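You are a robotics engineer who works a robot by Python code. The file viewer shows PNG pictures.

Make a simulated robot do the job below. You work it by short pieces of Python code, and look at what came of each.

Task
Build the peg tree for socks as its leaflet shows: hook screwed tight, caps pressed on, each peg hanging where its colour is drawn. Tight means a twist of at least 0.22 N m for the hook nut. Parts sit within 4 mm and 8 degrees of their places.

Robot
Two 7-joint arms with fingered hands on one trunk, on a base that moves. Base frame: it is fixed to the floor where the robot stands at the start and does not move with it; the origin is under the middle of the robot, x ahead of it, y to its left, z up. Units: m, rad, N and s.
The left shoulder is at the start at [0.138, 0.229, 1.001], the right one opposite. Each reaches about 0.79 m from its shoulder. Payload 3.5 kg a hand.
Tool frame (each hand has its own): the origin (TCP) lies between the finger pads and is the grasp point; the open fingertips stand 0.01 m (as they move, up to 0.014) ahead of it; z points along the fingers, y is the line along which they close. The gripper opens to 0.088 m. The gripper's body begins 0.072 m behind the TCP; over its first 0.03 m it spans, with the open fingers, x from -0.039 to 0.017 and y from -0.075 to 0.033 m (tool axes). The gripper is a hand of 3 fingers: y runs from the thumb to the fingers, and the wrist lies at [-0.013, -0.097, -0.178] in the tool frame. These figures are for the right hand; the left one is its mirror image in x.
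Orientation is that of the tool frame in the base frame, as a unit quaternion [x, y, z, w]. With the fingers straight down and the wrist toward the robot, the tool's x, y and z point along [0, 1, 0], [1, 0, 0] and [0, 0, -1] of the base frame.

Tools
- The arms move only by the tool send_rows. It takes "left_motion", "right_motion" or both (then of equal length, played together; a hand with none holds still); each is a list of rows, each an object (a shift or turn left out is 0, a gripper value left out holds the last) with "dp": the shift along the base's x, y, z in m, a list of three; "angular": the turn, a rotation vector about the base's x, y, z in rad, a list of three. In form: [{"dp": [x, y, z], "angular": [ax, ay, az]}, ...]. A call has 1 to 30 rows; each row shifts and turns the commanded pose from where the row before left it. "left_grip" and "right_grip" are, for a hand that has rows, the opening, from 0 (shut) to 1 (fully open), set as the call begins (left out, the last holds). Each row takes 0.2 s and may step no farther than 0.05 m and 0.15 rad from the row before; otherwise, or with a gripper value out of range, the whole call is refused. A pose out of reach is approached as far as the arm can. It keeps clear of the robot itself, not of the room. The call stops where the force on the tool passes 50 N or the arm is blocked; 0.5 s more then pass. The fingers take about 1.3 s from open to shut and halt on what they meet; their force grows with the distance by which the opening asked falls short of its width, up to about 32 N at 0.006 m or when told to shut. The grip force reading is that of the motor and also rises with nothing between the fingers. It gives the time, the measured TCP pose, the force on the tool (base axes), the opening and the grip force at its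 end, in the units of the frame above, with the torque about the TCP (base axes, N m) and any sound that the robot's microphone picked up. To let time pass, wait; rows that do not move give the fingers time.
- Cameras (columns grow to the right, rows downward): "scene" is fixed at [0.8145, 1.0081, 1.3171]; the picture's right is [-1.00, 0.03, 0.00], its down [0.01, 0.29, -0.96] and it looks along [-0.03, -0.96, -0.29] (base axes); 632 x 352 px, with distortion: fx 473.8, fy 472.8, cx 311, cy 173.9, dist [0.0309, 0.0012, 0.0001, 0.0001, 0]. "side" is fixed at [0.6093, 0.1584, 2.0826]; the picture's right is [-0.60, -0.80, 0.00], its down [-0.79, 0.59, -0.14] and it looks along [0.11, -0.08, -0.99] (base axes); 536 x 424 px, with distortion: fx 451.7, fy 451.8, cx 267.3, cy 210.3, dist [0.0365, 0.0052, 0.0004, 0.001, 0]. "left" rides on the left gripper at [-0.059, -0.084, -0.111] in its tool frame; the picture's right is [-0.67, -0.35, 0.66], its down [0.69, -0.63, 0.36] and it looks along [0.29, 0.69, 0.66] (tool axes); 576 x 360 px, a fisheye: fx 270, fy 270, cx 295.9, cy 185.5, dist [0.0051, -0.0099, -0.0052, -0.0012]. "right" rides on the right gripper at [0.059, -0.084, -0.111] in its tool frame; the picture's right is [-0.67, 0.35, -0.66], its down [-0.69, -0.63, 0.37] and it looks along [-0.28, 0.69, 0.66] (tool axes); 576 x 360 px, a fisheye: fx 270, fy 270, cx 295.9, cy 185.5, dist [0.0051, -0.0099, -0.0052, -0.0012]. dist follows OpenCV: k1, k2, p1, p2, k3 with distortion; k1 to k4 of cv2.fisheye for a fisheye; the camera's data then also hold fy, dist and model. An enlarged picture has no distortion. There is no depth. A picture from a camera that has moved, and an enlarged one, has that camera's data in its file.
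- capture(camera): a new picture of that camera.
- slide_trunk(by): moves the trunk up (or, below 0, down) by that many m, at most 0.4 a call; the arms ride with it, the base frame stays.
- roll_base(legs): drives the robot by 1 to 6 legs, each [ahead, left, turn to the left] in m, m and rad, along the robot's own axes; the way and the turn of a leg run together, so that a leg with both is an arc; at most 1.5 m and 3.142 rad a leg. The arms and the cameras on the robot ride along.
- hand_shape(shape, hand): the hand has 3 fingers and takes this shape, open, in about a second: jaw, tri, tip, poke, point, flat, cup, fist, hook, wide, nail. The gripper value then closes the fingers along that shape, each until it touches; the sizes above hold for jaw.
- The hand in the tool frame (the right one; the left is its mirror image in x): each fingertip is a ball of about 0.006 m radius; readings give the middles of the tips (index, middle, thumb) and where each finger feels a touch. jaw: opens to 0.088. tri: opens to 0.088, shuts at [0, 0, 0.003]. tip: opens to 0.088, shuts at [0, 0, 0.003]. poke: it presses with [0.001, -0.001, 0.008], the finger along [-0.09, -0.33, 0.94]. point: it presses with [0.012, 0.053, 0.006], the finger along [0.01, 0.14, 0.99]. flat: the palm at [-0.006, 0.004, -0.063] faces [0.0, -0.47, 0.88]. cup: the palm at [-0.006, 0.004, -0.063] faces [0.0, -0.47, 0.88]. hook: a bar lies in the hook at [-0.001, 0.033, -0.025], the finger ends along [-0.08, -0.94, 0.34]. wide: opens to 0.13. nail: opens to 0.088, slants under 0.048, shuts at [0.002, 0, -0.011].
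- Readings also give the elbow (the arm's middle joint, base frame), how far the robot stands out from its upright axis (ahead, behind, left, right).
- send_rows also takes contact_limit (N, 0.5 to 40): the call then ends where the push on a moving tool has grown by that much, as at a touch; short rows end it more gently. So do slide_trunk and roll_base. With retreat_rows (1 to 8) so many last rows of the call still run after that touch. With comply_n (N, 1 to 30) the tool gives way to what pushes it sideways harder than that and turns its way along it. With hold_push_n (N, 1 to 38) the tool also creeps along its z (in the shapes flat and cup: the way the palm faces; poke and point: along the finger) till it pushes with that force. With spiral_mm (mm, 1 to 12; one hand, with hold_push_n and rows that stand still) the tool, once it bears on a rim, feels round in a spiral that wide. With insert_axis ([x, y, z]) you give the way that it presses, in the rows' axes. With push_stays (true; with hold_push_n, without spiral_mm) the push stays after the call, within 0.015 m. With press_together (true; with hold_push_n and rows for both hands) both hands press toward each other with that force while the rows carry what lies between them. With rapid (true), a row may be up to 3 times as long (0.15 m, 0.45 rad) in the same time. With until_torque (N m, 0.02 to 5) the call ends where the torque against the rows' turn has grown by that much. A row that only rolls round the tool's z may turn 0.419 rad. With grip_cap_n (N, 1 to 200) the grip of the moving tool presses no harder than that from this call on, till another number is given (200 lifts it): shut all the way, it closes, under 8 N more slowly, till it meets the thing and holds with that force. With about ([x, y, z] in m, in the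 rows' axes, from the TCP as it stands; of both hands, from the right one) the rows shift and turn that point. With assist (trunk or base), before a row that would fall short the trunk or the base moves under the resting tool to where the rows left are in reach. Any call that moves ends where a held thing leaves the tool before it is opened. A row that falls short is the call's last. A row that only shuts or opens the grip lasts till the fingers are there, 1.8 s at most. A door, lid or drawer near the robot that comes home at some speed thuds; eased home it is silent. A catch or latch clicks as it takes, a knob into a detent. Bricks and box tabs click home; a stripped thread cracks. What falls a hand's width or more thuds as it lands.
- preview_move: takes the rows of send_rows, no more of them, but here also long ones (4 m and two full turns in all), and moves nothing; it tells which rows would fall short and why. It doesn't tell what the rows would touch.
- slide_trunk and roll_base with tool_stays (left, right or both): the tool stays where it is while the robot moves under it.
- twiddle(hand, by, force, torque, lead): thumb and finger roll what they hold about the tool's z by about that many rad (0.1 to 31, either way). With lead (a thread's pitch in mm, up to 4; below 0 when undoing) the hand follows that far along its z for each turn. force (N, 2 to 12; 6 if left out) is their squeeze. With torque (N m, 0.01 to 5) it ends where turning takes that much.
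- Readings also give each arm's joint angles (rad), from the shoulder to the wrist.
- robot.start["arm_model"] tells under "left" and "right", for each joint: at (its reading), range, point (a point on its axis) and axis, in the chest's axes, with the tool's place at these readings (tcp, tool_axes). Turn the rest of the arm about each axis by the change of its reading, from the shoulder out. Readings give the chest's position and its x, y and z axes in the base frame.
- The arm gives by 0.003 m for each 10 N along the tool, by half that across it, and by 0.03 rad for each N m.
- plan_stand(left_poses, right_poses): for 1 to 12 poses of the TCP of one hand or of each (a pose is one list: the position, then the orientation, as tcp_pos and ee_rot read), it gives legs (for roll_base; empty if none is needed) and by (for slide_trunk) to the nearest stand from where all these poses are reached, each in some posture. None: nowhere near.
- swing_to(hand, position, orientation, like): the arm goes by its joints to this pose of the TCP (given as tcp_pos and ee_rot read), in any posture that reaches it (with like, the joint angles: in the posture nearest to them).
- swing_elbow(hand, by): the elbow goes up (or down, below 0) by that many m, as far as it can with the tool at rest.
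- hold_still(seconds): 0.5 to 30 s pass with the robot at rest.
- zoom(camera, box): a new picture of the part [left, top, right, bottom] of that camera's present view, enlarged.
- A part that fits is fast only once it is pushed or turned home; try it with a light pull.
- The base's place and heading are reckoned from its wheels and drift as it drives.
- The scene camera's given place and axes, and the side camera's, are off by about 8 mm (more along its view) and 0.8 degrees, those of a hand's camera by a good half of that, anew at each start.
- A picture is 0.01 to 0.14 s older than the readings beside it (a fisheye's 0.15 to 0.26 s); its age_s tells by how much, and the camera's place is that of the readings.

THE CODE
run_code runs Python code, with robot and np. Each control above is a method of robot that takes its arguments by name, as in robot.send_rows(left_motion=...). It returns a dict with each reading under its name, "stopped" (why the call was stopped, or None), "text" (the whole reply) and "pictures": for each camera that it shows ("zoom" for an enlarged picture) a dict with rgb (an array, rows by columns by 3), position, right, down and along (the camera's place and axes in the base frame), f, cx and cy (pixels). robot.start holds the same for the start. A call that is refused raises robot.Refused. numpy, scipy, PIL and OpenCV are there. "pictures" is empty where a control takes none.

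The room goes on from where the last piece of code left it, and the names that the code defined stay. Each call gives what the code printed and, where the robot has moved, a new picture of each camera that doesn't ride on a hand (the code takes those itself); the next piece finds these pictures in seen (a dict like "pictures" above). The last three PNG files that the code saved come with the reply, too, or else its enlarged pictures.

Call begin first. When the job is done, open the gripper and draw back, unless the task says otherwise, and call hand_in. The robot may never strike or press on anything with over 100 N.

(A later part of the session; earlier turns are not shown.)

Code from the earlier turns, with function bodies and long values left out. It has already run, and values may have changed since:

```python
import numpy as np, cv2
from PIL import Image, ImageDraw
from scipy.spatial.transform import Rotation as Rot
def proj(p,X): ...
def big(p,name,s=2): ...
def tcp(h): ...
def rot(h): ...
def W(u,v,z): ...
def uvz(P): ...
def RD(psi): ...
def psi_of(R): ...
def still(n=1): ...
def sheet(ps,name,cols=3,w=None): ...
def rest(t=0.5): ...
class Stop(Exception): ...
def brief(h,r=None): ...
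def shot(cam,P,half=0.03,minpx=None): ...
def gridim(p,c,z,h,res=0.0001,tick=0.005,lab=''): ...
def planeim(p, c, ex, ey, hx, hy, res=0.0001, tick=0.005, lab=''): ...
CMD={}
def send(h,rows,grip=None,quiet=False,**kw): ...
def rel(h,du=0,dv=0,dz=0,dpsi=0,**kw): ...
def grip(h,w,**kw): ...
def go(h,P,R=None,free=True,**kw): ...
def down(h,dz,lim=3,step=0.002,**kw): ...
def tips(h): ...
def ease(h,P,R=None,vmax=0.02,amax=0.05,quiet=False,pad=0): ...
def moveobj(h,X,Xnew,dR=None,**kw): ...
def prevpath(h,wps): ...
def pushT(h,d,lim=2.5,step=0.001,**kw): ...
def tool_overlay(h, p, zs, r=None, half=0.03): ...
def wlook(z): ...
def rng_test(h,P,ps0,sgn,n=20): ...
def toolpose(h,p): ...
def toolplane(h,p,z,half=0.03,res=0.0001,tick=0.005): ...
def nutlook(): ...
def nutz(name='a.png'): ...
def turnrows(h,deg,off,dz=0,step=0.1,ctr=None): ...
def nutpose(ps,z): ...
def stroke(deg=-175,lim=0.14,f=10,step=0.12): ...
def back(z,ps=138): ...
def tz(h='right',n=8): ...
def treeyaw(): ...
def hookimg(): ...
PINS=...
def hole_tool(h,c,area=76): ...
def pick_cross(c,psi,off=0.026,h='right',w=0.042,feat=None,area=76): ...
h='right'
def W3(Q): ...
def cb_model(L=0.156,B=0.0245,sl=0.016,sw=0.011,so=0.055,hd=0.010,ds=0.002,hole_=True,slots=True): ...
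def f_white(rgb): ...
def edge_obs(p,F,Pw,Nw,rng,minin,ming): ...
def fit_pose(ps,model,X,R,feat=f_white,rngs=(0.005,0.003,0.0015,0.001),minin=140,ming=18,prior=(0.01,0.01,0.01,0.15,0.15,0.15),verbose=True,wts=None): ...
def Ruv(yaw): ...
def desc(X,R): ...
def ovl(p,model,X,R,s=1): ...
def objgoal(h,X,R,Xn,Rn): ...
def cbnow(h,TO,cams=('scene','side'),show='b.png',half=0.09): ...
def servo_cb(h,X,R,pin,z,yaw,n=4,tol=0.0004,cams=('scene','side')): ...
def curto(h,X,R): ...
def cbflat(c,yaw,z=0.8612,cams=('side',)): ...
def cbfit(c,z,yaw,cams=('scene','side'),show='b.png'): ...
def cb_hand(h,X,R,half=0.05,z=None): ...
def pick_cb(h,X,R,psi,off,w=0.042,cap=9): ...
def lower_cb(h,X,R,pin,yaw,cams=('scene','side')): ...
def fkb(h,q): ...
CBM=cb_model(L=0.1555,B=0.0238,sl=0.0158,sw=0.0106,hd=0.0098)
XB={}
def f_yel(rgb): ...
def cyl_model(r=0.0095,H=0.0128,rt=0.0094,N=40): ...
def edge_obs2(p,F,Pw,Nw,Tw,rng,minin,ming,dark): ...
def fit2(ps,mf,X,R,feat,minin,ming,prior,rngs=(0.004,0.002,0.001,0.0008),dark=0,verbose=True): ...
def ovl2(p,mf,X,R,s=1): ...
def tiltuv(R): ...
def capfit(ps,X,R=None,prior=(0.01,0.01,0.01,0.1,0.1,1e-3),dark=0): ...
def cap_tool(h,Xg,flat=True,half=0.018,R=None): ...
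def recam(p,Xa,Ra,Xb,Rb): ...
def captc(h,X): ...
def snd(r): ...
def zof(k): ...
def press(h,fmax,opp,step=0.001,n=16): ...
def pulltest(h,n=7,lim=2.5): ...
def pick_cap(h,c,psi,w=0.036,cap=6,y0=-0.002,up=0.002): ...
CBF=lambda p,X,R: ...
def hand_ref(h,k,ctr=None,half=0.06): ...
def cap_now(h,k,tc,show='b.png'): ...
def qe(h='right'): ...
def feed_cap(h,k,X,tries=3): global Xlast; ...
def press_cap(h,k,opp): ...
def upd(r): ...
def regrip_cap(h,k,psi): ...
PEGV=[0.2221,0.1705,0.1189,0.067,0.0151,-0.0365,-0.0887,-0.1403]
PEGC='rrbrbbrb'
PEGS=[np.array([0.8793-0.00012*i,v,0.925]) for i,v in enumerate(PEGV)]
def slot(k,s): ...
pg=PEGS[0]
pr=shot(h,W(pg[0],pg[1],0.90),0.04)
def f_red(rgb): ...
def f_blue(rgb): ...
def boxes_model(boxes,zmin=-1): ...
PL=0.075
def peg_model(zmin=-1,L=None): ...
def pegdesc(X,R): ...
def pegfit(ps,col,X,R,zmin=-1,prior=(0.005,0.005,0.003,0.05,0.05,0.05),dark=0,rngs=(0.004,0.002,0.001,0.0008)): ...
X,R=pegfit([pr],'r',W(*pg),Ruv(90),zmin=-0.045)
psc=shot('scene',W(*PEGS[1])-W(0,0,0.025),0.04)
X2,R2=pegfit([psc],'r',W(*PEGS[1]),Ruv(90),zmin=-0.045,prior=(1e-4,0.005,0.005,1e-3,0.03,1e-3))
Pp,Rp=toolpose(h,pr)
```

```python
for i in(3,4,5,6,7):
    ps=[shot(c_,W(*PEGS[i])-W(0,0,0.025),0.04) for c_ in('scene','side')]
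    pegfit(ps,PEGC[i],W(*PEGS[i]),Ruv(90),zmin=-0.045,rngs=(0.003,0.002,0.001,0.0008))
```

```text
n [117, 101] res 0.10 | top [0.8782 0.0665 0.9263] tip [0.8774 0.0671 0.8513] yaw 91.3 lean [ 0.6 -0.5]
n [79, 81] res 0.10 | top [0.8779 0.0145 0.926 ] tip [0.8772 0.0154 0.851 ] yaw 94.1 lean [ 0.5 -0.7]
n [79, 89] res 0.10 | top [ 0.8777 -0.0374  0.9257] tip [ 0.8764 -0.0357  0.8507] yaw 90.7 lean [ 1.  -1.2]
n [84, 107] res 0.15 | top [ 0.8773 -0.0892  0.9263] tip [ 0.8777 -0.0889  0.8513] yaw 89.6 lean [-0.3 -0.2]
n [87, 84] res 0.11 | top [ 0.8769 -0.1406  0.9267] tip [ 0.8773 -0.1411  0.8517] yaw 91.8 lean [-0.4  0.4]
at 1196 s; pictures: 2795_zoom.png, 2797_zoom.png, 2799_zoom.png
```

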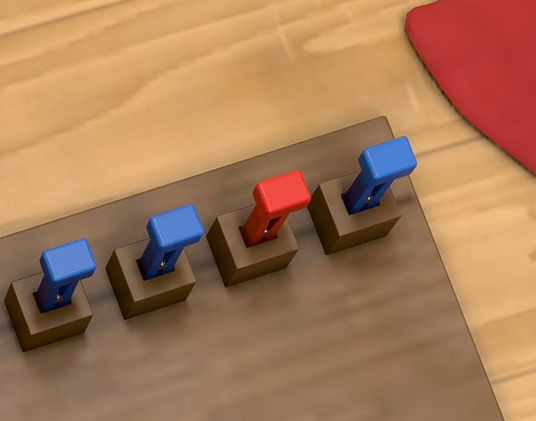

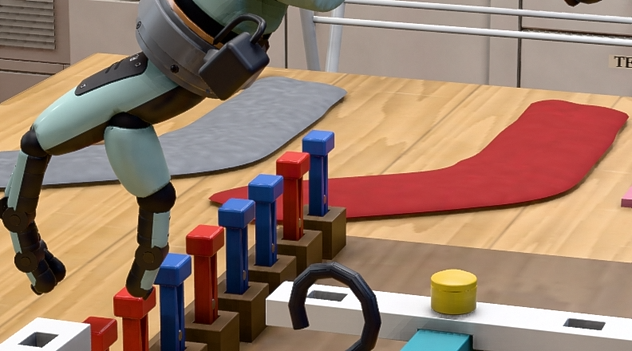

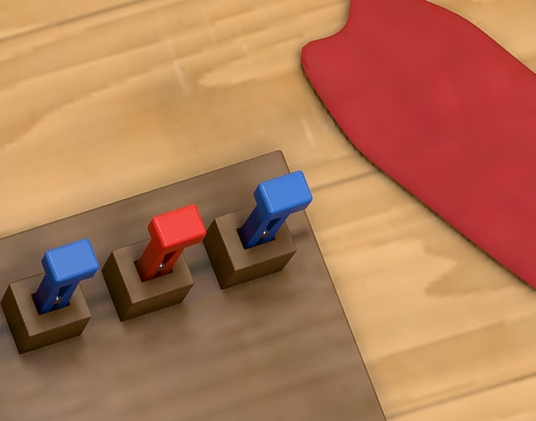

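```python
for i in range(8): PEGS[i]=np.array([0.8789-0.00028*i,0.2218-0.05178*i,0.9262])
def peg_tool(h,col,X,R,zmin=-0.045,prior=(0.005,0.005,0.0015,0.03,0.03,0.03),dark=30):
    p=shot(h,X+R.apply([0,0,-0.025]),0.04)
    X,R=pegfit([p],col,X,R,zmin,prior,dark=dark)
    Pp,Rp=toolpose(h,p);t=Rp.inv().apply(X-Pp);print('   in tool',np.round(t,4));ovl2(p,peg_model(zmin),X,R).save('a.png');return t,X,R,p
def pick_peg(h,i,Rt=None,w=0.030,cap=6,y0=-0.001):
    pg=PEGS[i];col=PEGC[i];Rt=RD(0) if Rt is None else Rt
    tt=np.array([0.0005,y0,0.003]);mid=W(*pg)-W(0,0,0.0047)
    if np.linalg.norm(uvz(CMD[h][0])[:2]-pg[:2])>0.005 or (Rt*CMD[h][1].inv()).magnitude()>0.02: go(h,mid-Rt.apply(tt)+W(0,0,0.06),Rt,quiet=True)
    go(h,mid-Rt.apply(tt)+W(0,0,0.024),Rt,step=0.02,grip=w/0.088,quiet=True);rest()
    t,X,R,p=peg_tool(h,col,W(*pg),Ruv(90))
    e=uvz(Rt.apply(t)+W(0,0,-0.0047)-Rt.apply(tt))
    if np.hypot(e[0],e[1])>0.005: raise Stop('moved')
    rel(h,du=e[0],dv=e[1],dz=-0.008,quiet=True,step=0.004)
    r=down(h,0.016,2.0,0.002,quiet=True);rest()
    if r['stopped']: brief(h);raise Stop('early contact')
    t,X,R,p=peg_tool(h,col,X,R);e=uvz(Rt.apply(t)+W(0,0,-0.0047)-Rt.apply(tt));print('   err',np.round(e,4),'tcp',np.round(uvz(tcp(h)),4))
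    if np.hypot(e[0],e[1])>0.004: raise Stop('off centre')
    if np.linalg.norm(e)>0.001: rel(h,du=0.8*e[0],dv=0.8*e[1],dz=np.clip(0.5*e[2],-0.001,0.001),quiet=True,pad=2)
    send(h,still(1),grip=0,grip_cap_n=cap,quiet=True);rest();tips(h);brief(h)
    to=(rot(h).inv().apply(X-tcp(h)),rot(h).inv()*R)
    r=go(h,CMD[h][0]+W(0,0,0.034),CMD[h][1],step=0.003,contact_limit=3.0,quiet=True);rest();brief(h)
    if r['stopped']: raise Stop('peg stuck')
    t,X,R,p=peg_tool(h,col,tcp(h)+rot(h).apply(to[0]),rot(h)*to[1],zmin=-0.06)
    return X,R
X,R=pick_peg(h,0)
pr=shot(h,X+R.apply([0,0,-0.06]),0.025)
sheet([pr,planeim(pr,uvz(X+R.apply([0,0.0043,-0.06])),uvz(R.apply([-1,0,0])),uvz(R.apply([0,0,1])),0.028,0.028)],'b.png',cols=2)
```

```text
n [98] res 0.07 | top [0.8782 0.2231 0.9281] tip [0.8762 0.2249 0.8532] yaw 90.7 lean [ 1.5 -1.4]
   in tool [ 0.002  -0.0017  0.0226]
n [115] res 0.08 | top [0.8785 0.2234 0.9277] tip [0.8776 0.2242 0.8527] yaw 90.1 lean [ 0.7 -0.6]
   in tool [ 0.0011  0.0006 -0.0013]
   err [ 0.0016  0.0006 -0.0004] tcp [0.877  0.2223 0.9248]
   tips [[0.0067, 0.0121, 0.0038], [-0.007, 0.0128, 0.0042], [-0.0006, -0.012, 0.0031]] touch [[0.0069, 0.0071, 0.0034], [-0.0069, 0.0076, 0.0038], [-0.0001, -0.0077, 0.0027]] w 0.0096 gf 6.5
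right uvz [0.8799 0.2226 0.924 ] psi 0.07 tilt 0.16 F [-0.5 -0.3 -0.4] T [-0.    0.01  0.02] w 0.0096 gf 6.5 stop: None
right uvz [0.88   0.223  0.9587] psi 0.07 tilt 0.16 F [ 1.4  0.5 -1. ] T [-0.01 -0.    0.  ] w 0.0095 gf 6.5 stop: None
n [93] res 0.01 | top [0.8785 0.2223 0.9605] tip [0.8775 0.2212 0.8855] yaw 92.3 lean [0.7 0.9]
   in tool [ 0.0009 -0.0013 -0.0014]
at 1207 s; pictures: scene, side, a.png, b.png
```

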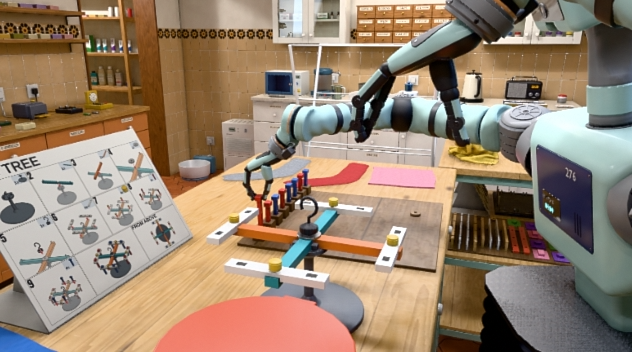

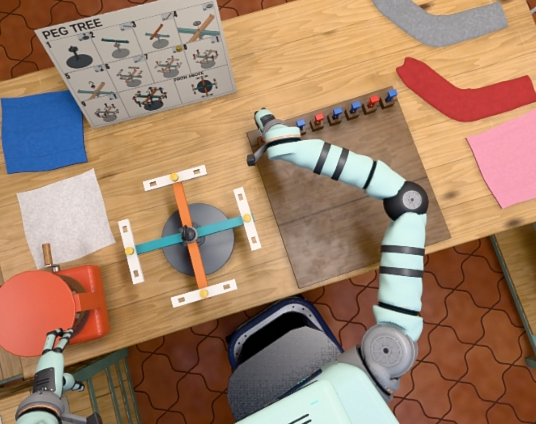

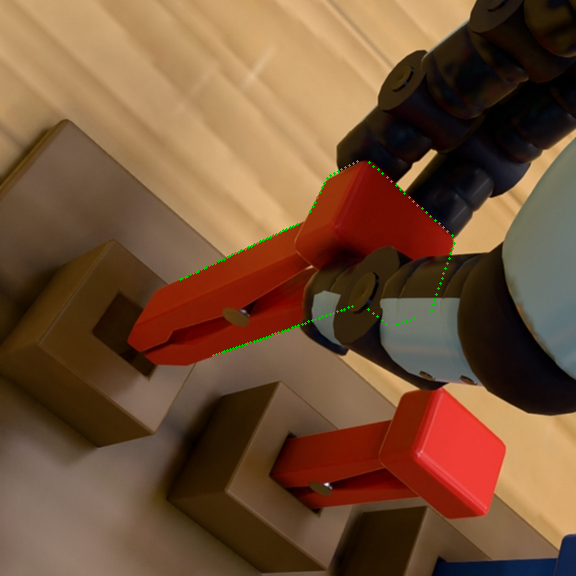

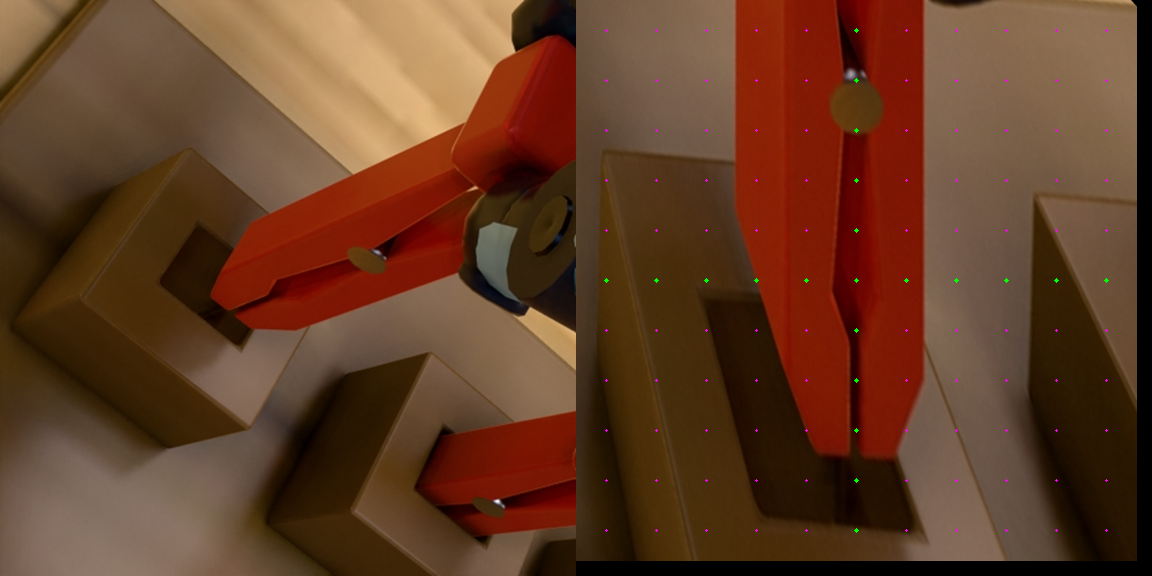

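```python
PL=0.0777
def peg_now(h,k,s,col,to,show='b.png',zmin=-0.068):
    global Xlast,Rlast
    Xg=tcp(h)+rot(h).apply(to[0]);Rg=rot(h)*to[1];sl=slot(k,s)
    p0,corr=hand_ref(h,k,ctr=0.5*(XB[k][0]+W(*sl)),half=0.06)
    c=Xg+Rg.apply([0,0,-0.04])
    pr=recam(shot(h,c,0.042),*corr);psc=shot('scene',c,0.045)
    zm=max(zmin,sl[2]-uvz(Xg)[2]+0.006)
    X,R=pegfit([pr,psc],col,Xg,Rg,zmin=zm,prior=(0.004,0.004,0.003,0.03,0.03,0.015),dark=30);Xlast,Rlast=X,R
    ax=R.apply([0,0,1]);hit=X-ax*min(PL,(uvz(X)[2]-sl[2])/uvz(ax)[2]);e=XB[k][1].inv().apply(hit-W(*sl))
    print('   at slot: along %.1f across %.1f mm, tip above %.1f mm'%(e[0]*1e3,e[1]*1e3,1e3*(uvz(X+R.apply([0,0,-PL]))[2]-sl[2])))
    if show:
        M=peg_model(zm)
        sheet([ovl(p0,CBM,*corr[:2]),ovl2(pr,M,X,R),ovl2(psc,M,X,R,1).crop((140,0,492,352)).resize((576,576),Image.LANCZOS),shot('side',c,0.04)],show,cols=2)
    return X,R,e
def pto(h,X,R): return (rot(h).inv().apply(X-tcp(h)),rot(h).inv()*R)
def pegR(k,R):
    Rb=XB[k][1];yaw=np.degrees(np.arctan2(*uvz(Rb.apply([1,0,0]))[1::-1]));return yaw
to=pto(h,X,R);k,s='TR',1;sl=slot(k,s);yaw=pegR(k,R)+180
Rn=Ruv(yaw);Rg=Rn*to[1].inv();Pg=W(sl[0],sl[1],sl[2]+PL+0.012)-Rg.apply(to[0]);print(uvz(Pg),psi_of(Rg))
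wps=[(CMD[h][0]+W(-0.02,0,0.07),CMD[h][1]),(W(0.78,0.2,1.10),Rg),(Pg+W(0,0,0.02),Rg),(Pg,Rg)]
o=prevpath(h,wps+[(Pg-W(0,0,0.085),Rg)]);print(o);assert 'every' in o
for P,R_ in wps: ease(h,P,R_,vmax=0.03,quiet=True)
rest();qe();X,R,e=peg_now(h,k,s,'r',to)
```

```text
[0.7262 0.3344 1.0822] 86.46522794146671
every row is in reach
q [ 1.53  1.12 -0.86  1.57  2.4  -1.58  0.04] elbow [0.574 0.011 1.16 ]
n [202] res 0.10 | cam shift [-0.0001 -0.0005  0.0004]
n [94, 94] res 0.10 | top [0.7262 0.334  1.0831] tip [0.7239 0.3326 1.0055] yaw 178.5 lean [1.7 1. ]
   at slot: along -2.9 across -0.5 mm, tip above 11.2 mm
at 1218 s; pictures: scene, side, b.png
```

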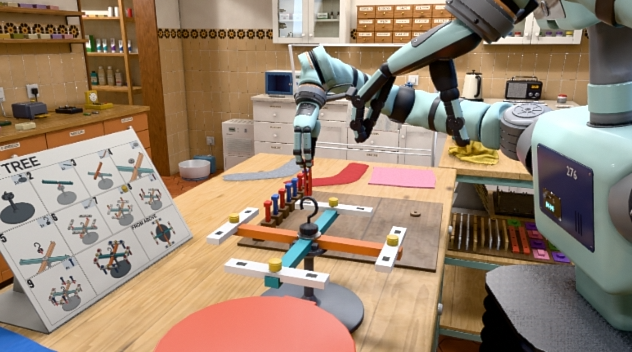

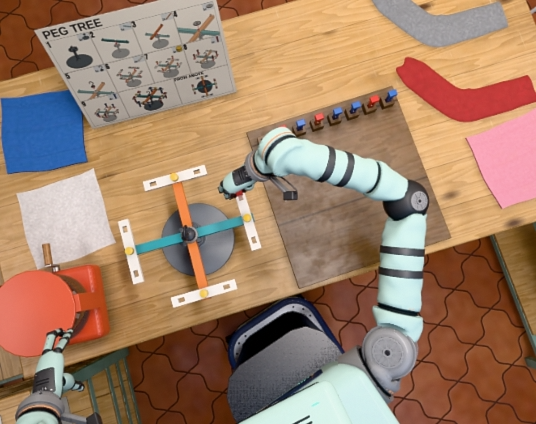

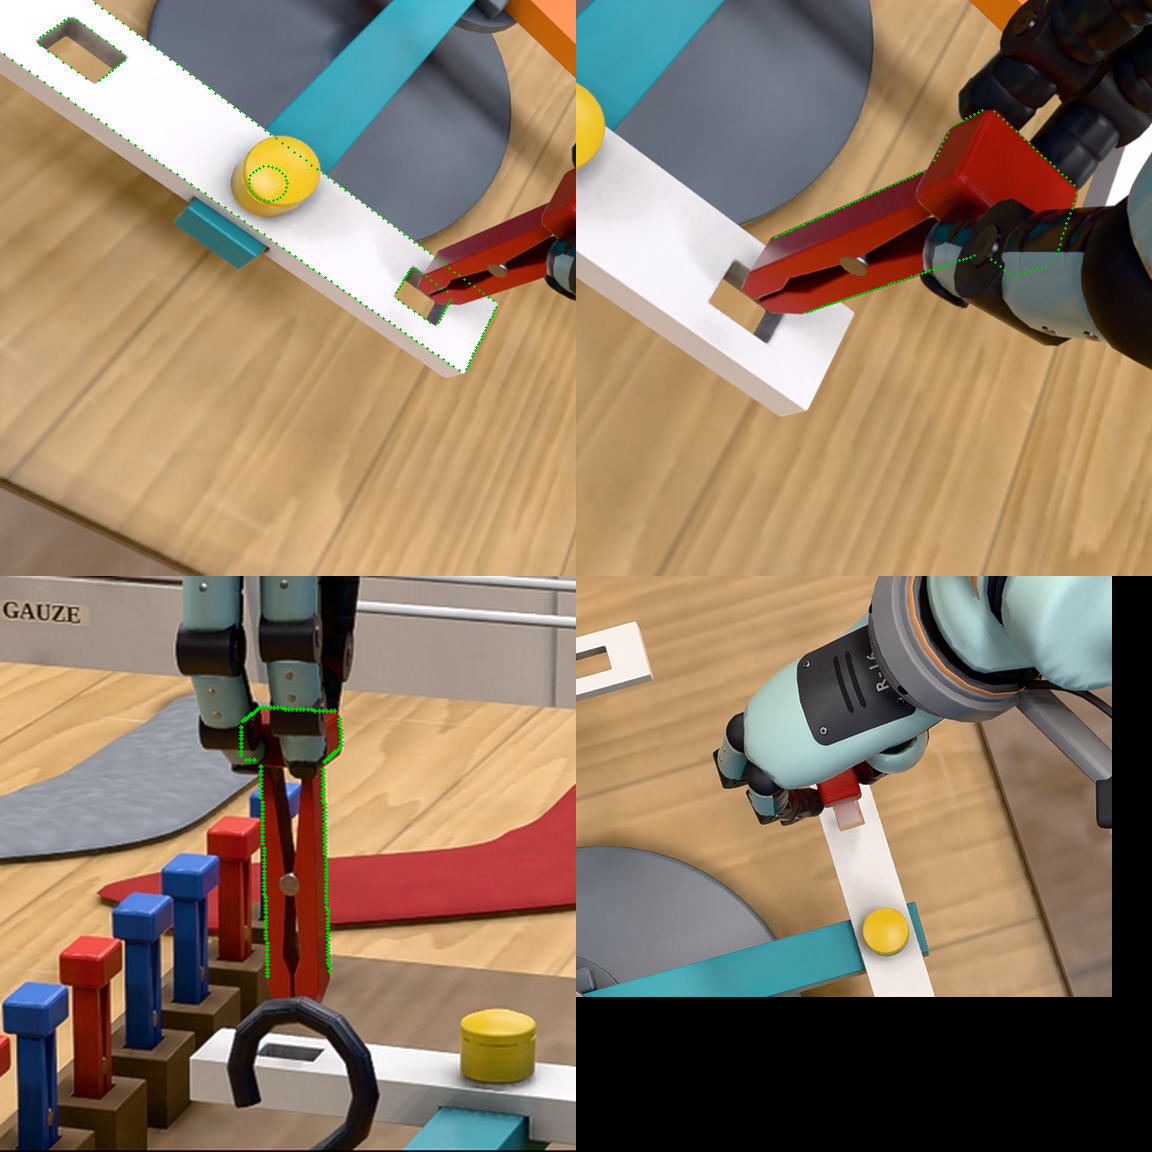

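```python
def servo_peg(h,k,s,col,X,R,above,n=3,tol=0.0005):
    sl=slot(k,s);y0=pegR(k,R);yw=np.degrees(np.arctan2(*uvz(R.apply([1,0,0]))[1::-1]));yaw=y0+180*np.round((yw-y0)/180)
    for i in range(n):
        to=pto(h,X,R);tip=X+R.apply([0,0,-PL]);dr=(Ruv(yaw)*R.inv()).as_rotvec()
        g=1.0 if i==0 else 0.8
        if np.linalg.norm(dr)<np.radians(1.2) or i>0: dr=dr*0
        tgt=W(sl[0],sl[1],sl[2]+above)
        moveobj(h,tip,tip+g*(tgt-tip),Rot.from_rotvec(dr),vmax=0.006,quiet=True,pad=1);rest()
        X,R,e=peg_now(h,k,s,col,to)
        if abs(e[1])<tol and abs(e[0])<0.0012: break
    return X,R,e
X,R,e=servo_peg(h,k,s,'r',X,R,0.005)
assert abs(e[1])<0.0009
to=pto(h,X,R);r=down(h,0.019,1.8,0.001);rest();X,R,e=peg_now(h,k,s,'r',to)
```

```text
n [200] res 0.10 | cam shift [-0.0013 -0.0009 -0.0007]
n [97, 103] res 0.08 | top [0.7264 0.3332 1.0777] tip [0.7264 0.3328 1.    ] yaw 179.0 lean [0.  0.3]
   at slot: along -0.4 across -0.1 mm, tip above 5.7 mm
right uvz [0.7273 0.3323 1.057 ] psi 86.63 tilt 1.90 F [ 0.1 -0.5  0.7] T [ 0.02 -0.02  0.  ] w 0.0104 gf 5.7 stop: None
   >> right_touch: [[0.0071, 0.0078, 0.0022], [-0.0071, 0.0084, 0.004], [0.0006, -0.0077, 0.0029]]
n [191] res 0.11 | cam shift [-0.0003 -0.002   0.0001]
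n [79, 76] res 0.10 | top [0.7268 0.3331 1.0581] tip [0.7267 0.3321 0.9804] yaw 179.1 lean [0.1 0.7]
   at slot: along -0.1 across -0.5 mm, tip above -13.9 mm
at 1224 s; pictures: scene, side, b.png
```

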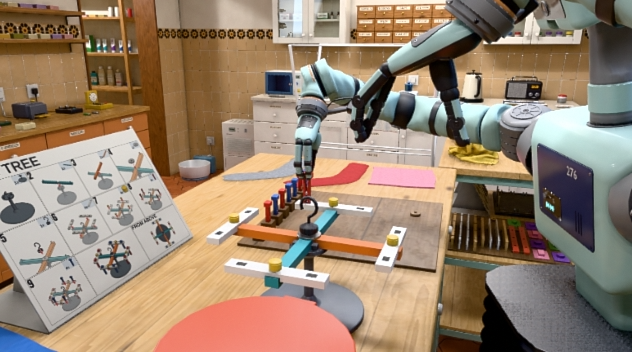

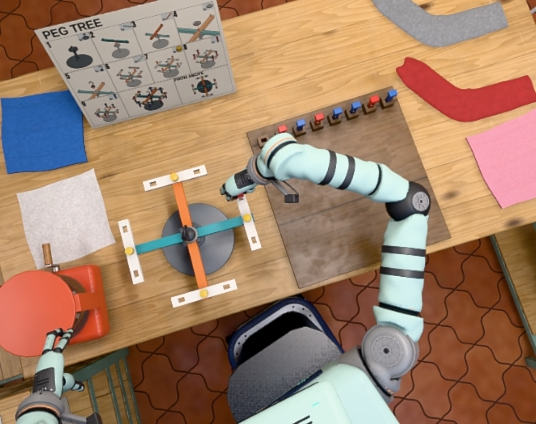

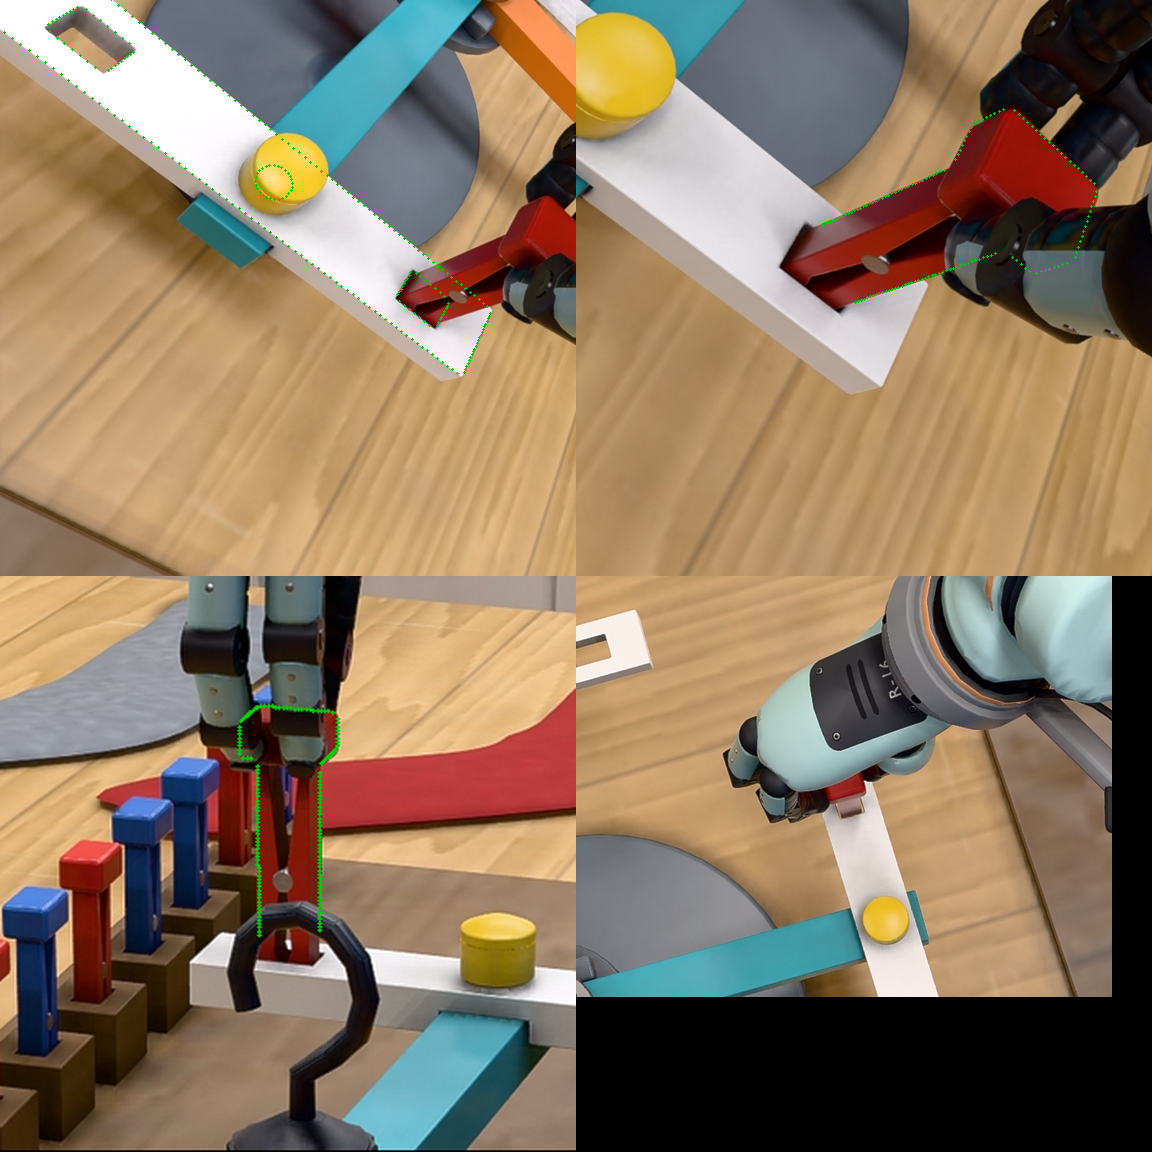

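```python
def seat_peg(h,k,s,X):
    sl=slot(k,s);off=uvz(X)-uvz(tcp(h))
    for i in range(4):
        rem=uvz(tcp(h))[2]+off[2]-(sl[2]+0.010)
        if rem<0.003 and i>0: break
        if rem>0.012: r=down(h,rem-0.006,2.0,0.002,quiet=True)
        else: r=down(h,rem+0.0005,2.0,0.001,quiet=True)
        rest();brief(h);print('   stop' if r['stopped'] else '   ok')
    rem=uvz(tcp(h))[2]+off[2]-(sl[2]+0.010);print('remaining %.1f mm'%(rem*1e3))
    if rem>0.004: raise Stop('peg not down')
seat_peg(h,k,s,X)
big(shot('scene',W(*slot(k,s)),0.05),'a.png',1)
grip(h,0.028,quiet=True);rest();rel(h,dz=0.02,step=0.005,quiet=True);rel(h,dz=0.04,quiet=True);rest()
big(shot('scene',W(*slot(k,s))-W(0,0,0.02),0.06),'b.png',2)
```

```text
right uvz [0.7273 0.3315 1.0091] psi 86.63 tilt 1.90 F [ 0.1 -0.4  0.6] T [-0.01 -0.01  0.04] w 0.0096 gf 6.1 stop: None
   ok
right uvz [0.7257 0.3333 1.0029] psi 86.74 tilt 1.79 F [ 1.2 -1.1  2. ] T [-0.02  0.02  0.01] w 0.0096 gf 6.5 stop: None
   stop
remaining -0.3 mm
at 1237 s; pictures: scene, side, a.png, b.png
```

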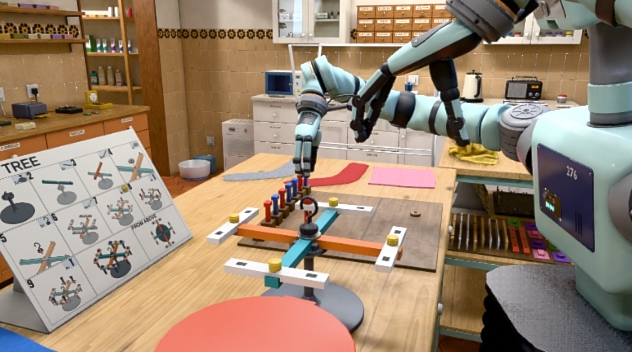

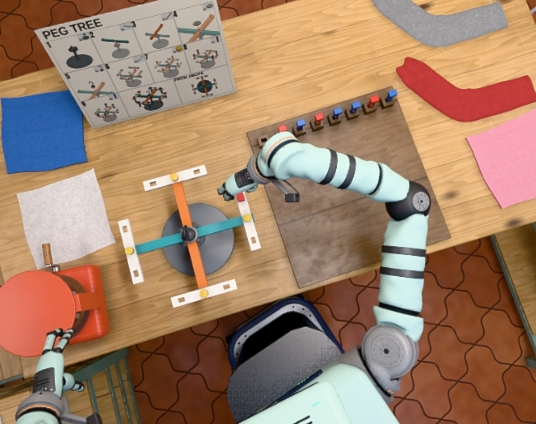

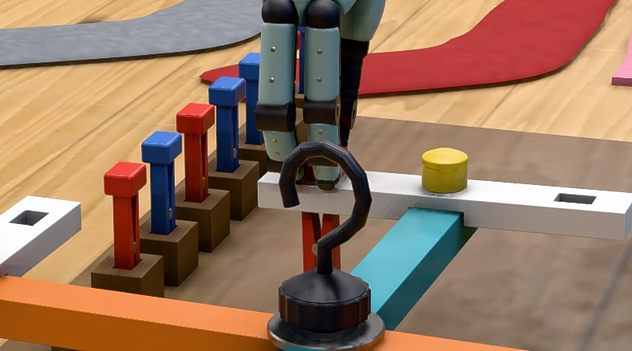

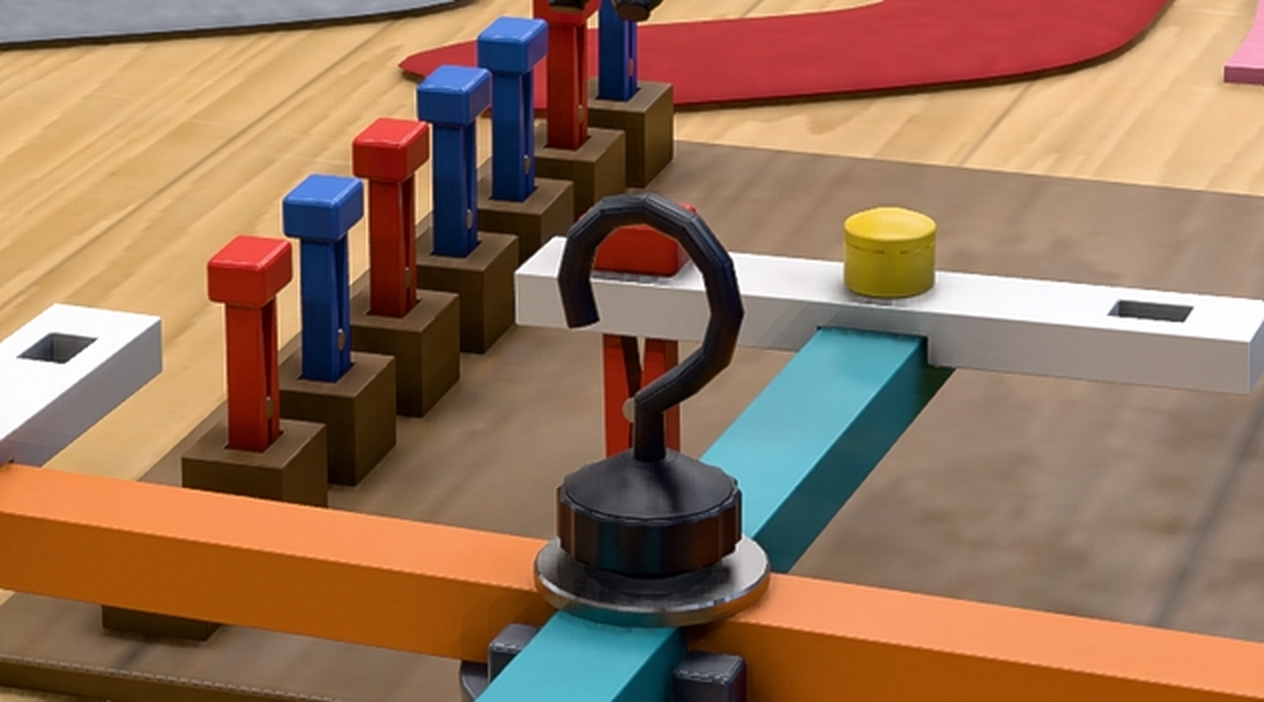

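```python
def carry_peg(h,k,s,col,X,R,dyaw,via=(),above=0.012):
    to=pto(h,X,R);sl=slot(k,s);yaw=pegR(k,R)+dyaw
    Rg=Ruv(yaw)*to[1].inv();Pg=W(sl[0],sl[1],sl[2]+PL+above)-Rg.apply(to[0]);print(np.round(uvz(Pg),4),psi_of(Rg))
    P0=CMD[h][0]
    wps=[(P0+W(-0.02,0,0.07),CMD[h][1]),(W(0.78,0.2,1.105),Rg)]+[(W(*v_),Rg) for v_ in via]+[(Pg+W(0,0,0.02),Rg),(Pg,Rg)]
    o=prevpath(h,wps+[(Pg-W(0,0,0.085),Rg)])
    if 'every' not in o: raise Stop(o)
    for P,R_ in wps: ease(h,P,R_,vmax=0.03,quiet=True)
    rest();qe();return peg_now(h,k,s,col,to)
def back(h,psi=0):
    P=uvz(CMD[h][0]);go(h,W(P[0],P[1],max(P[2],1.09)),CMD[h][1],quiet=True);go(h,W(0.78,0.2,1.08),CMD[h][1],quiet=True);go(h,W(0.80,0.15,1.03),RD(psi),quiet=True)
back(h)
X,R=pick_peg(h,1)
k,s='TR',-1
X,R,e=carry_peg(h,k,s,'r',X,R,180)
X,R,e=servo_peg(h,k,s,'r',X,R,0.005)
```

```text
n [95] res 0.06 | top [0.8787 0.1699 0.9277] tip [0.8769 0.1714 0.85  ] yaw 90.6 lean [ 1.4 -1.1]
   in tool [ 0.0012 -0.0013  0.0217]
n [107] res 0.06 | top [0.879  0.17   0.9266] tip [0.8774 0.171  0.849 ] yaw 90.3 lean [ 1.2 -0.8]
   in tool [ 0.0011  0.0002 -0.0005]
   err [ 0.0012  0.0006 -0.0012] tcp [0.879  0.1701 0.9245]
   tips [[0.007, 0.0118, 0.0032], [-0.0067, 0.012, 0.0034], [-0.001, -0.0123, 0.0025]] touch [[0.0073, 0.008, 0.0033], [-0.0067, 0.0078, 0.0031], [-0.0002, -0.0076, 0.0037]] w 0.0108 gf 6.5
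right uvz [0.88   0.1704 0.9237] psi 0.07 tilt 0.41 F [ 0.2 -0.  -0.2] T [0.04 0.03 0.04] w 0.0108 gf 6.5 stop: None
right uvz [0.8805 0.1711 0.9569] psi 0.07 tilt 0.41 F [-0.3 -0.6 -0.1] T [-0.01 -0.    0.03] w 0.0108 gf 6.1 stop: None
n [88] res 0.02 | top [0.8786 0.1699 0.9604] tip [0.8781 0.1699 0.8827] yaw 90.8 lean [ 0.3 -0.1]
   in tool [-0.0001 -0.0011 -0.0018]
[0.6157 0.3373 1.0807] 87.94510700607324
q [ 1.44  1.24 -0.75  2.05  2.31 -1.47  0.31] elbow [ 0.556 -0.024  1.16 ]
n [106] res 0.27 | cam shift [-0.0011 -0.0008  0.0032]
n [53, 106] res 0.08 | top [0.6159 0.3391 1.0847] tip [0.6171 0.3368 1.007 ] yaw 178.0 lean [-0.8  1.7]
   at slot: along 0.1 across 1.3 mm, tip above 12.5 mm
n [105] res 0.23 | cam shift [-0.     -0.0003  0.003 ]
n [59, 105] res 0.06 | top [0.6172 0.335  1.0761] tip [0.616  0.3348 0.9984] yaw 178.1 lean [0.9 0.2]
   at slot: along -0.8 across -0.6 mm, tip above 3.8 mm
n [183] res 0.08 | cam shift [-0.0012 -0.0017  0.0013]
n [66, 58] res 0.09 | top [0.618  0.334  1.0755] tip [0.617  0.3322 0.9978] yaw 179.5 lean [0.7 1.4]
   at slot: along 0.2 across -3.2 mm, tip above 3.3 mm
n [105] res 0.22 | cam shift [-0.0013  0.0001  0.0016]
n [44, 101] res 0.10 | top [0.6182 0.3385 1.0779] tip [0.6183 0.3321 1.0005] yaw -172.9 lean [-0.1  4.7]
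   at slot: along 1.5 across -3.3 mm, tip above 5.9 mm
at 1270 s; pictures: scene, side, a.png, b.png
```

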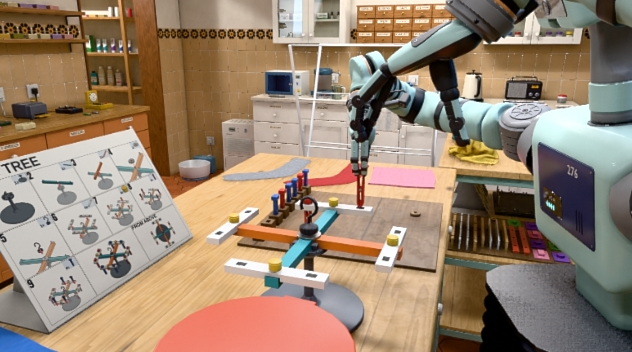

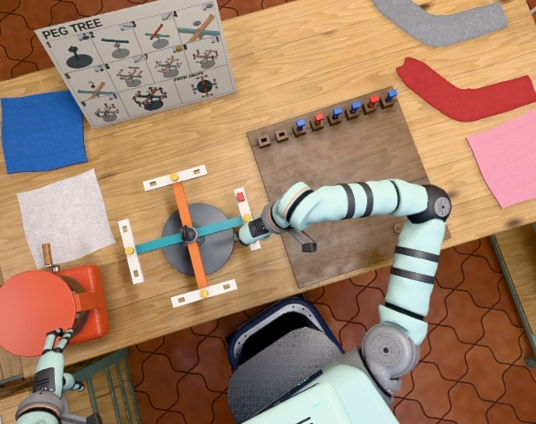

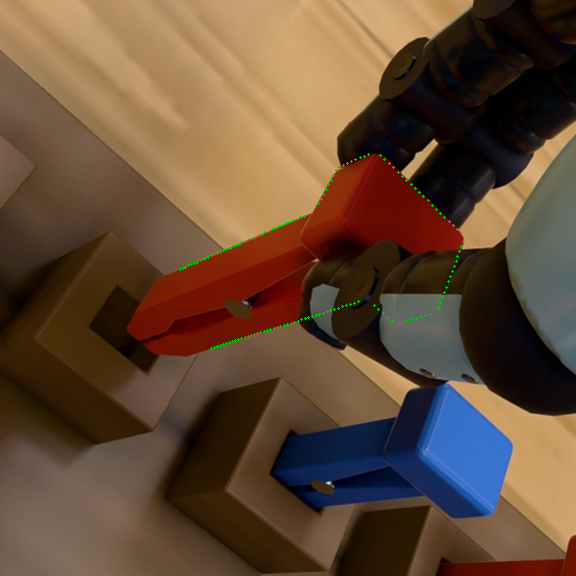

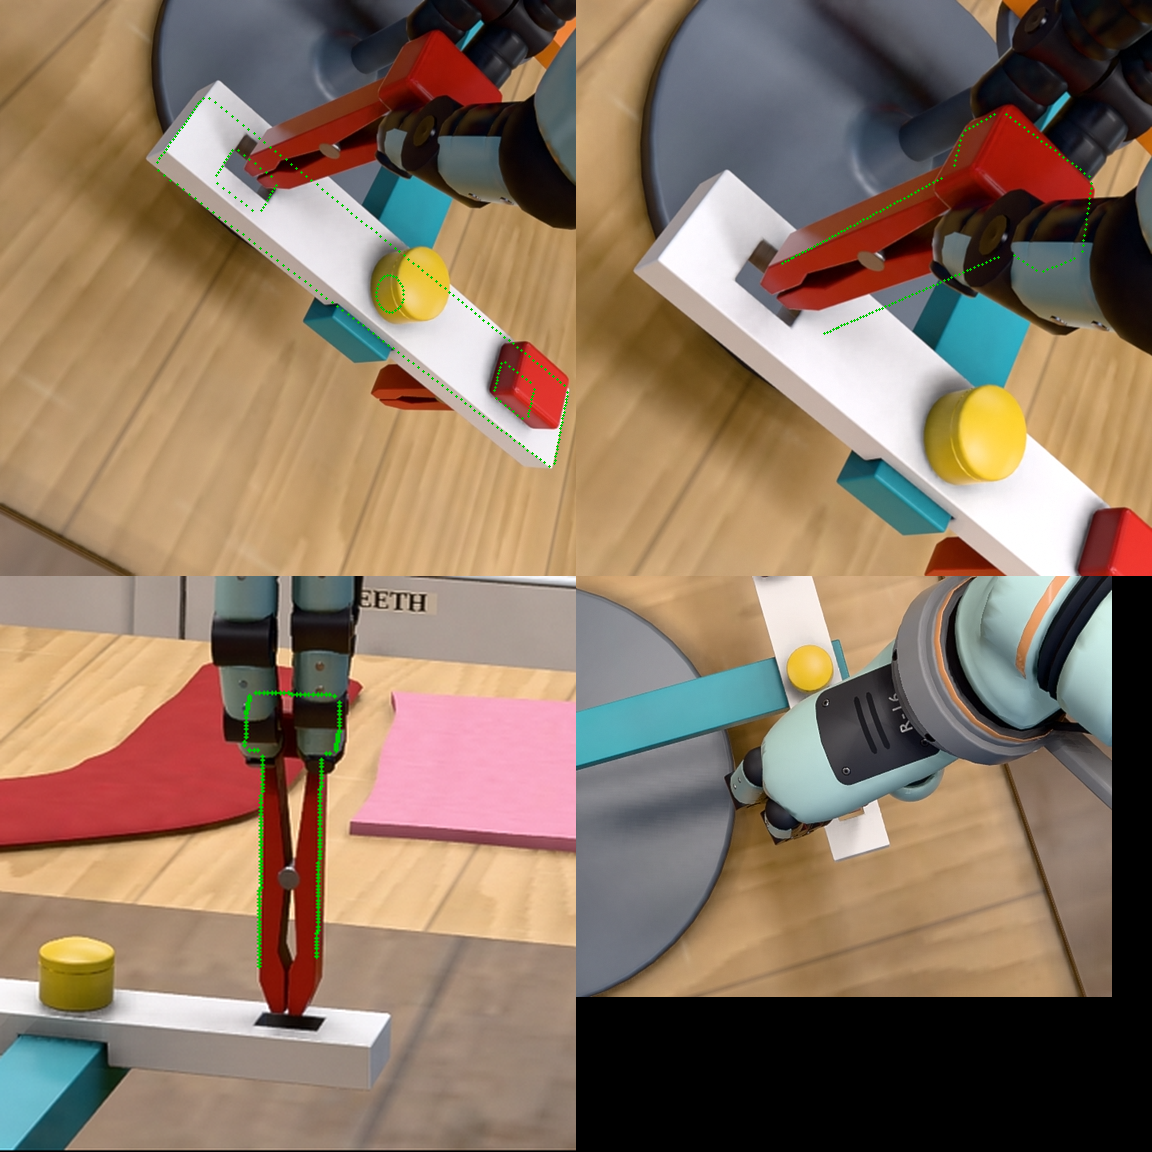

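```python
def score(p,mf,X,R,feat,minin,ming):
    P,N_,T=mf(p,X,R);Pw=X+R.apply(P);uvo,nn,sc,ok=edge_obs2(p,feat(p['rgb']),Pw,R.apply(N_),R.apply(T),0.0008,minin,ming,0)
    return int((ok&(np.abs(((proj(p,Pw)-uvo)*nn).sum(1)*sc)<0.3)).sum())
def hand_ref(h,k,ctr=None,half=0.06):
    Xb,Rb=XB[k];p=shot(h,(Xb if ctr is None else ctr),half);best=None
    for d in[(-0.001,-0.001),(0.001,0.001),(-0.001,0.002),(0.002,-0.001),(-0.003,-0.003),(0.003,0.003)]:
        Xa,Ra=fit2([p],CBF,Xb-W(d[0],d[1],0),Rb,f_white,110,12,(0.004,0.004,0.001,0.002,0.002,0.01),rngs=(0.002,0.0012,0.0008),verbose=False)
        sc=score(p,CBF,Xa,Ra,f_white,110,12)
        if best is None or sc>best[0]: best=(sc,Xa,Ra)
    sc,Xa,Ra=best;print('score',sc,'cam shift',np.round(uvz(Xb-Xa),4),end=' | ')
    return p,(Xa,Ra,Xb,Rb)
# in-hand pose from the hand camera alone, as a fresh start
t,X,R,p=peg_tool(h,'r',tcp(h)+rot(h).apply([-0.0001,-0.0011,-0.0018]),Ruv(179),zmin=-0.06)
to=pto(h,X,R);X,R,e=peg_now(h,k,s,'r',to)
```

```text
n [39] res 0.22 | top [0.6174 0.3372 1.0771] tip [0.6254 0.334  0.9999] yaw 179.1 lean [-5.9  2.3]
   in tool [-0.0001 -0.0003 -0.0002]
score 168 cam shift [ 0.      0.0005 -0.0047] | n [61, 99] res 0.04 | top [0.6191 0.3292 1.0808] tip [0.6181 0.3293 1.0031] yaw 178.7 lean [ 0.7 -0.1]
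   at slot: along 1.4 across -6.1 mm, tip above 8.5 mm
at 1270 s; pictures: a.png, b.png
```

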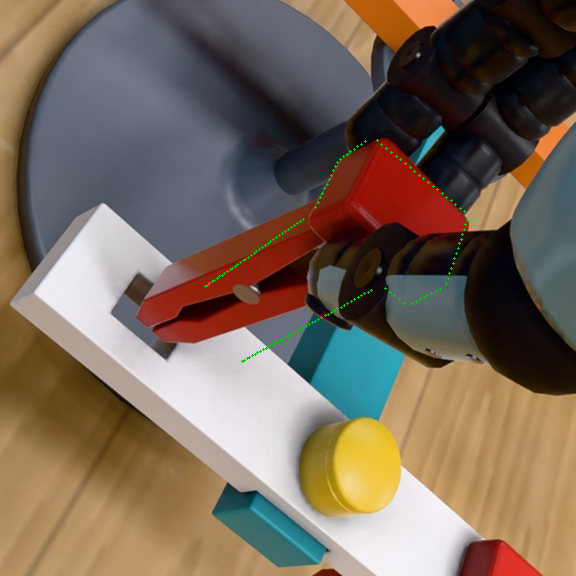

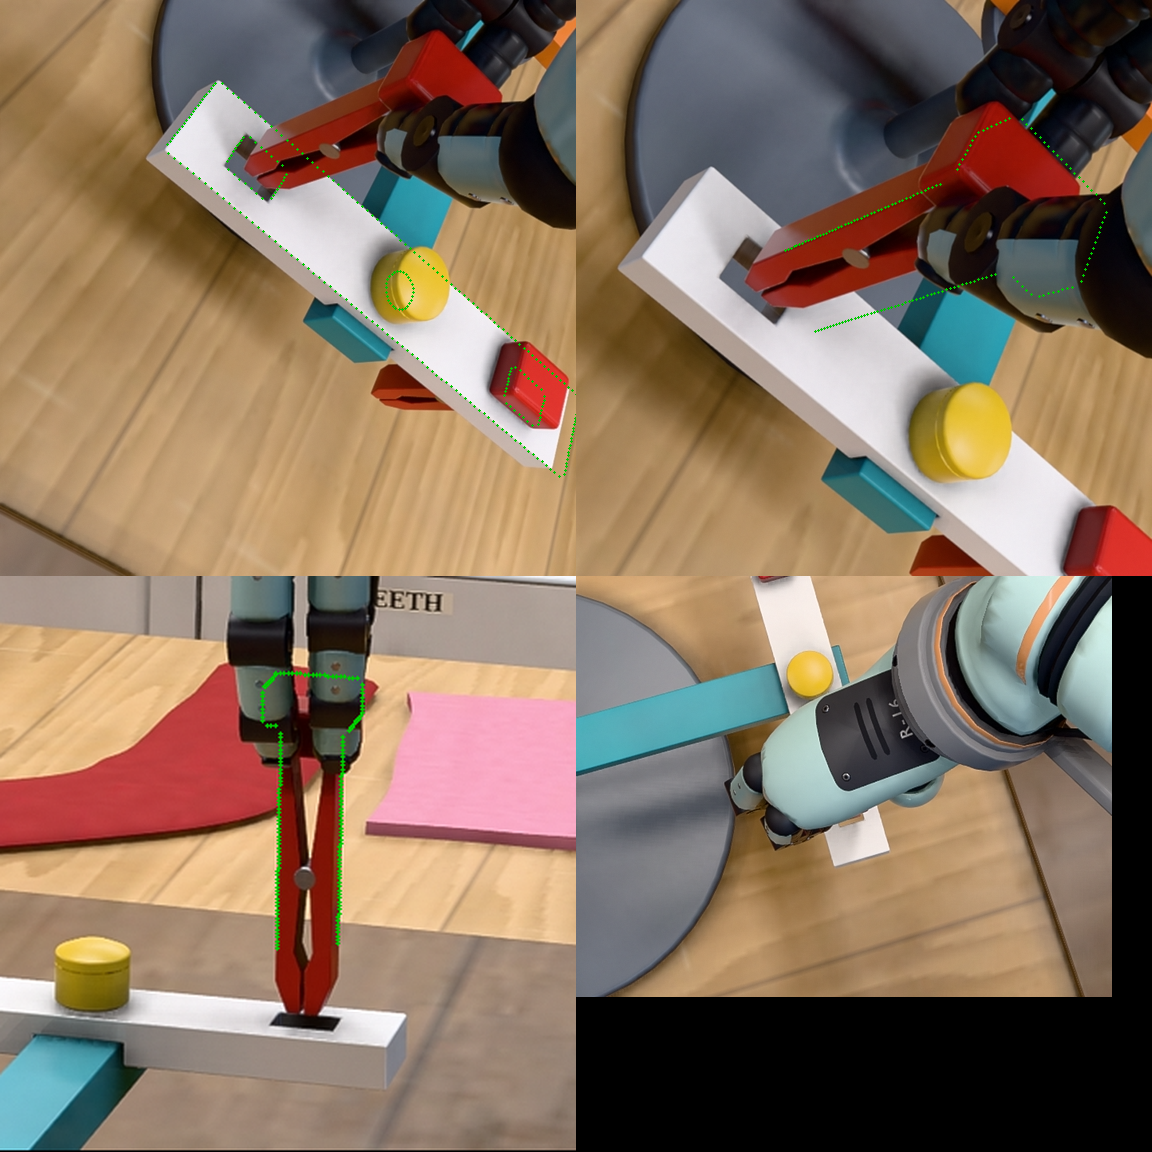

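```python
_fr,_fb=f_red,f_blue
def f_red2(rgb): return np.clip((_fr(rgb)-30)*3,0,170)
def f_blue2(rgb): return np.clip((_fb(rgb)-20)*3,0,170)
def pegfit(ps,col,X,R,zmin=-1,prior=(0.005,0.005,0.003,0.05,0.05,0.05),dark=0,rngs=(0.004,0.002,0.001,0.0008)):
    X,R=fit2(ps,peg_model(zmin),X,R,f_red2 if col=='r' else f_blue2,110,35,prior,dark=dark,rngs=rngs);print(pegdesc(X,R));return X,R
def hand_ref(h,k,ctr=None,half=0.06,s=0):
    Xb,Rb=XB[k];p=shot(h,(Xb if ctr is None else ctr),half);best=None
    keep=(CBM[0][:,0]*s>0.014) if s else np.hypot(CBM[0][:,0],CBM[0][:,1])>0.008
    M=(CBM[0][keep],CBM[1][keep],np.cross([0,0,1],CBM[1][keep]));mf=lambda p,X,R:M
    for d in[(-0.001,-0.001),(0.001,0.001),(-0.001,0.002),(0.002,-0.001),(-0.003,-0.003),(0.003,0.003),(0.001,-0.003),(-0.003,0.001)]:
        Xa,Ra=fit2([p],mf,Xb-W(d[0],d[1],0),Rb,f_white,110,10,(0.004,0.004,0.00008,0.0002,0.0002,0.002),rngs=(0.002,0.0012,0.0008),verbose=False)
        sc=score(p,mf,Xa,Ra,f_white,110,10)
        if best is None or sc>best[0]: best=(sc,Xa,Ra)
    sc,Xa,Ra=best;print('score',sc,'/',len(M[0]),'cam shift',np.round(uvz(Xb-Xa),4),end=' | ')
    return p,(Xa,Ra,Xb,Rb)
def peg_now(h,k,s,col,to,show='b.png',zmin=-0.068):
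    global Xlast,Rlast
    Xg=tcp(h)+rot(h).apply(to[0]);Rg=rot(h)*to[1];sl=slot(k,s)
    p0,corr=hand_ref(h,k,ctr=W(*sl),half=0.04,s=s)
    c=Xg+Rg.apply([0,0,-0.04])
    pr=recam(shot(h,c,0.042),*corr);psc=shot('scene',c,0.045)
    zm=max(zmin,sl[2]-uvz(Xg)[2]+0.006)
    X,R=pegfit([pr,psc],col,Xg+corr[2]-corr[0],Rg,zmin=zm,prior=(0.002,0.002,0.0005,0.01,0.01,0.003),dark=30);Xlast,Rlast=X,R
    ax=R.apply([0,0,1]);hit=X-ax*min(PL,(uvz(X)[2]-sl[2])/uvz(ax)[2]);e=XB[k][1].inv().apply(hit-W(*sl))
    print('   at slot: along %.1f across %.1f mm, tip above %.1f mm'%(e[0]*1e3,e[1]*1e3,1e3*(uvz(X+R.apply([0,0,-PL]))[2]-sl[2])))
    if show:
        M=peg_model(zm)
        sheet([ovl(p0,CBM,*corr[:2]),ovl2(pr,M,X,R),ovl2(psc,M,X,R,1).crop((140,0,492,352)).resize((576,576),Image.LANCZOS),shot('side',c,0.04)],show,cols=2)
    return X,R,e
cbfit(PINS['TR'],0.994,-1.3,show=None)
t,X,R,p=peg_tool(h,'r',tcp(h)+rot(h).apply([-0.0001,-0.0011,-0.0018]),Ruv(179),zmin=-0.06,prior=(0.002,0.002,0.0005,0.01,0.01,0.005))
to=pto(h,X,R);X,R,e=peg_now(h,k,s,'r',to)
```

```text
n [184, 153] med res mm 0.089 | c [0.6717 0.334  0.9947] yaw -2.30 pitch(+x up) -1.56 roll(+y up) -0.92
n [90] res 0.09 | top [0.6177 0.3365 1.0782] tip [0.6171 0.3368 1.0005] yaw 179.0 lean [ 0.5 -0.2]
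   in tool [-0.0005 -0.0009 -0.0013]
score 62 / 118 cam shift [-0.0012 -0.0027 -0.    ] | n [102, 96] res 0.10 | top [0.6177 0.3352 1.0765] tip [0.6171 0.3354 0.9988] yaw 178.8 lean [ 0.4 -0.2]
   at slot: along 0.3 across 0.0 mm, tip above 4.2 mm
at 1270 s; pictures: a.png, b.png
```

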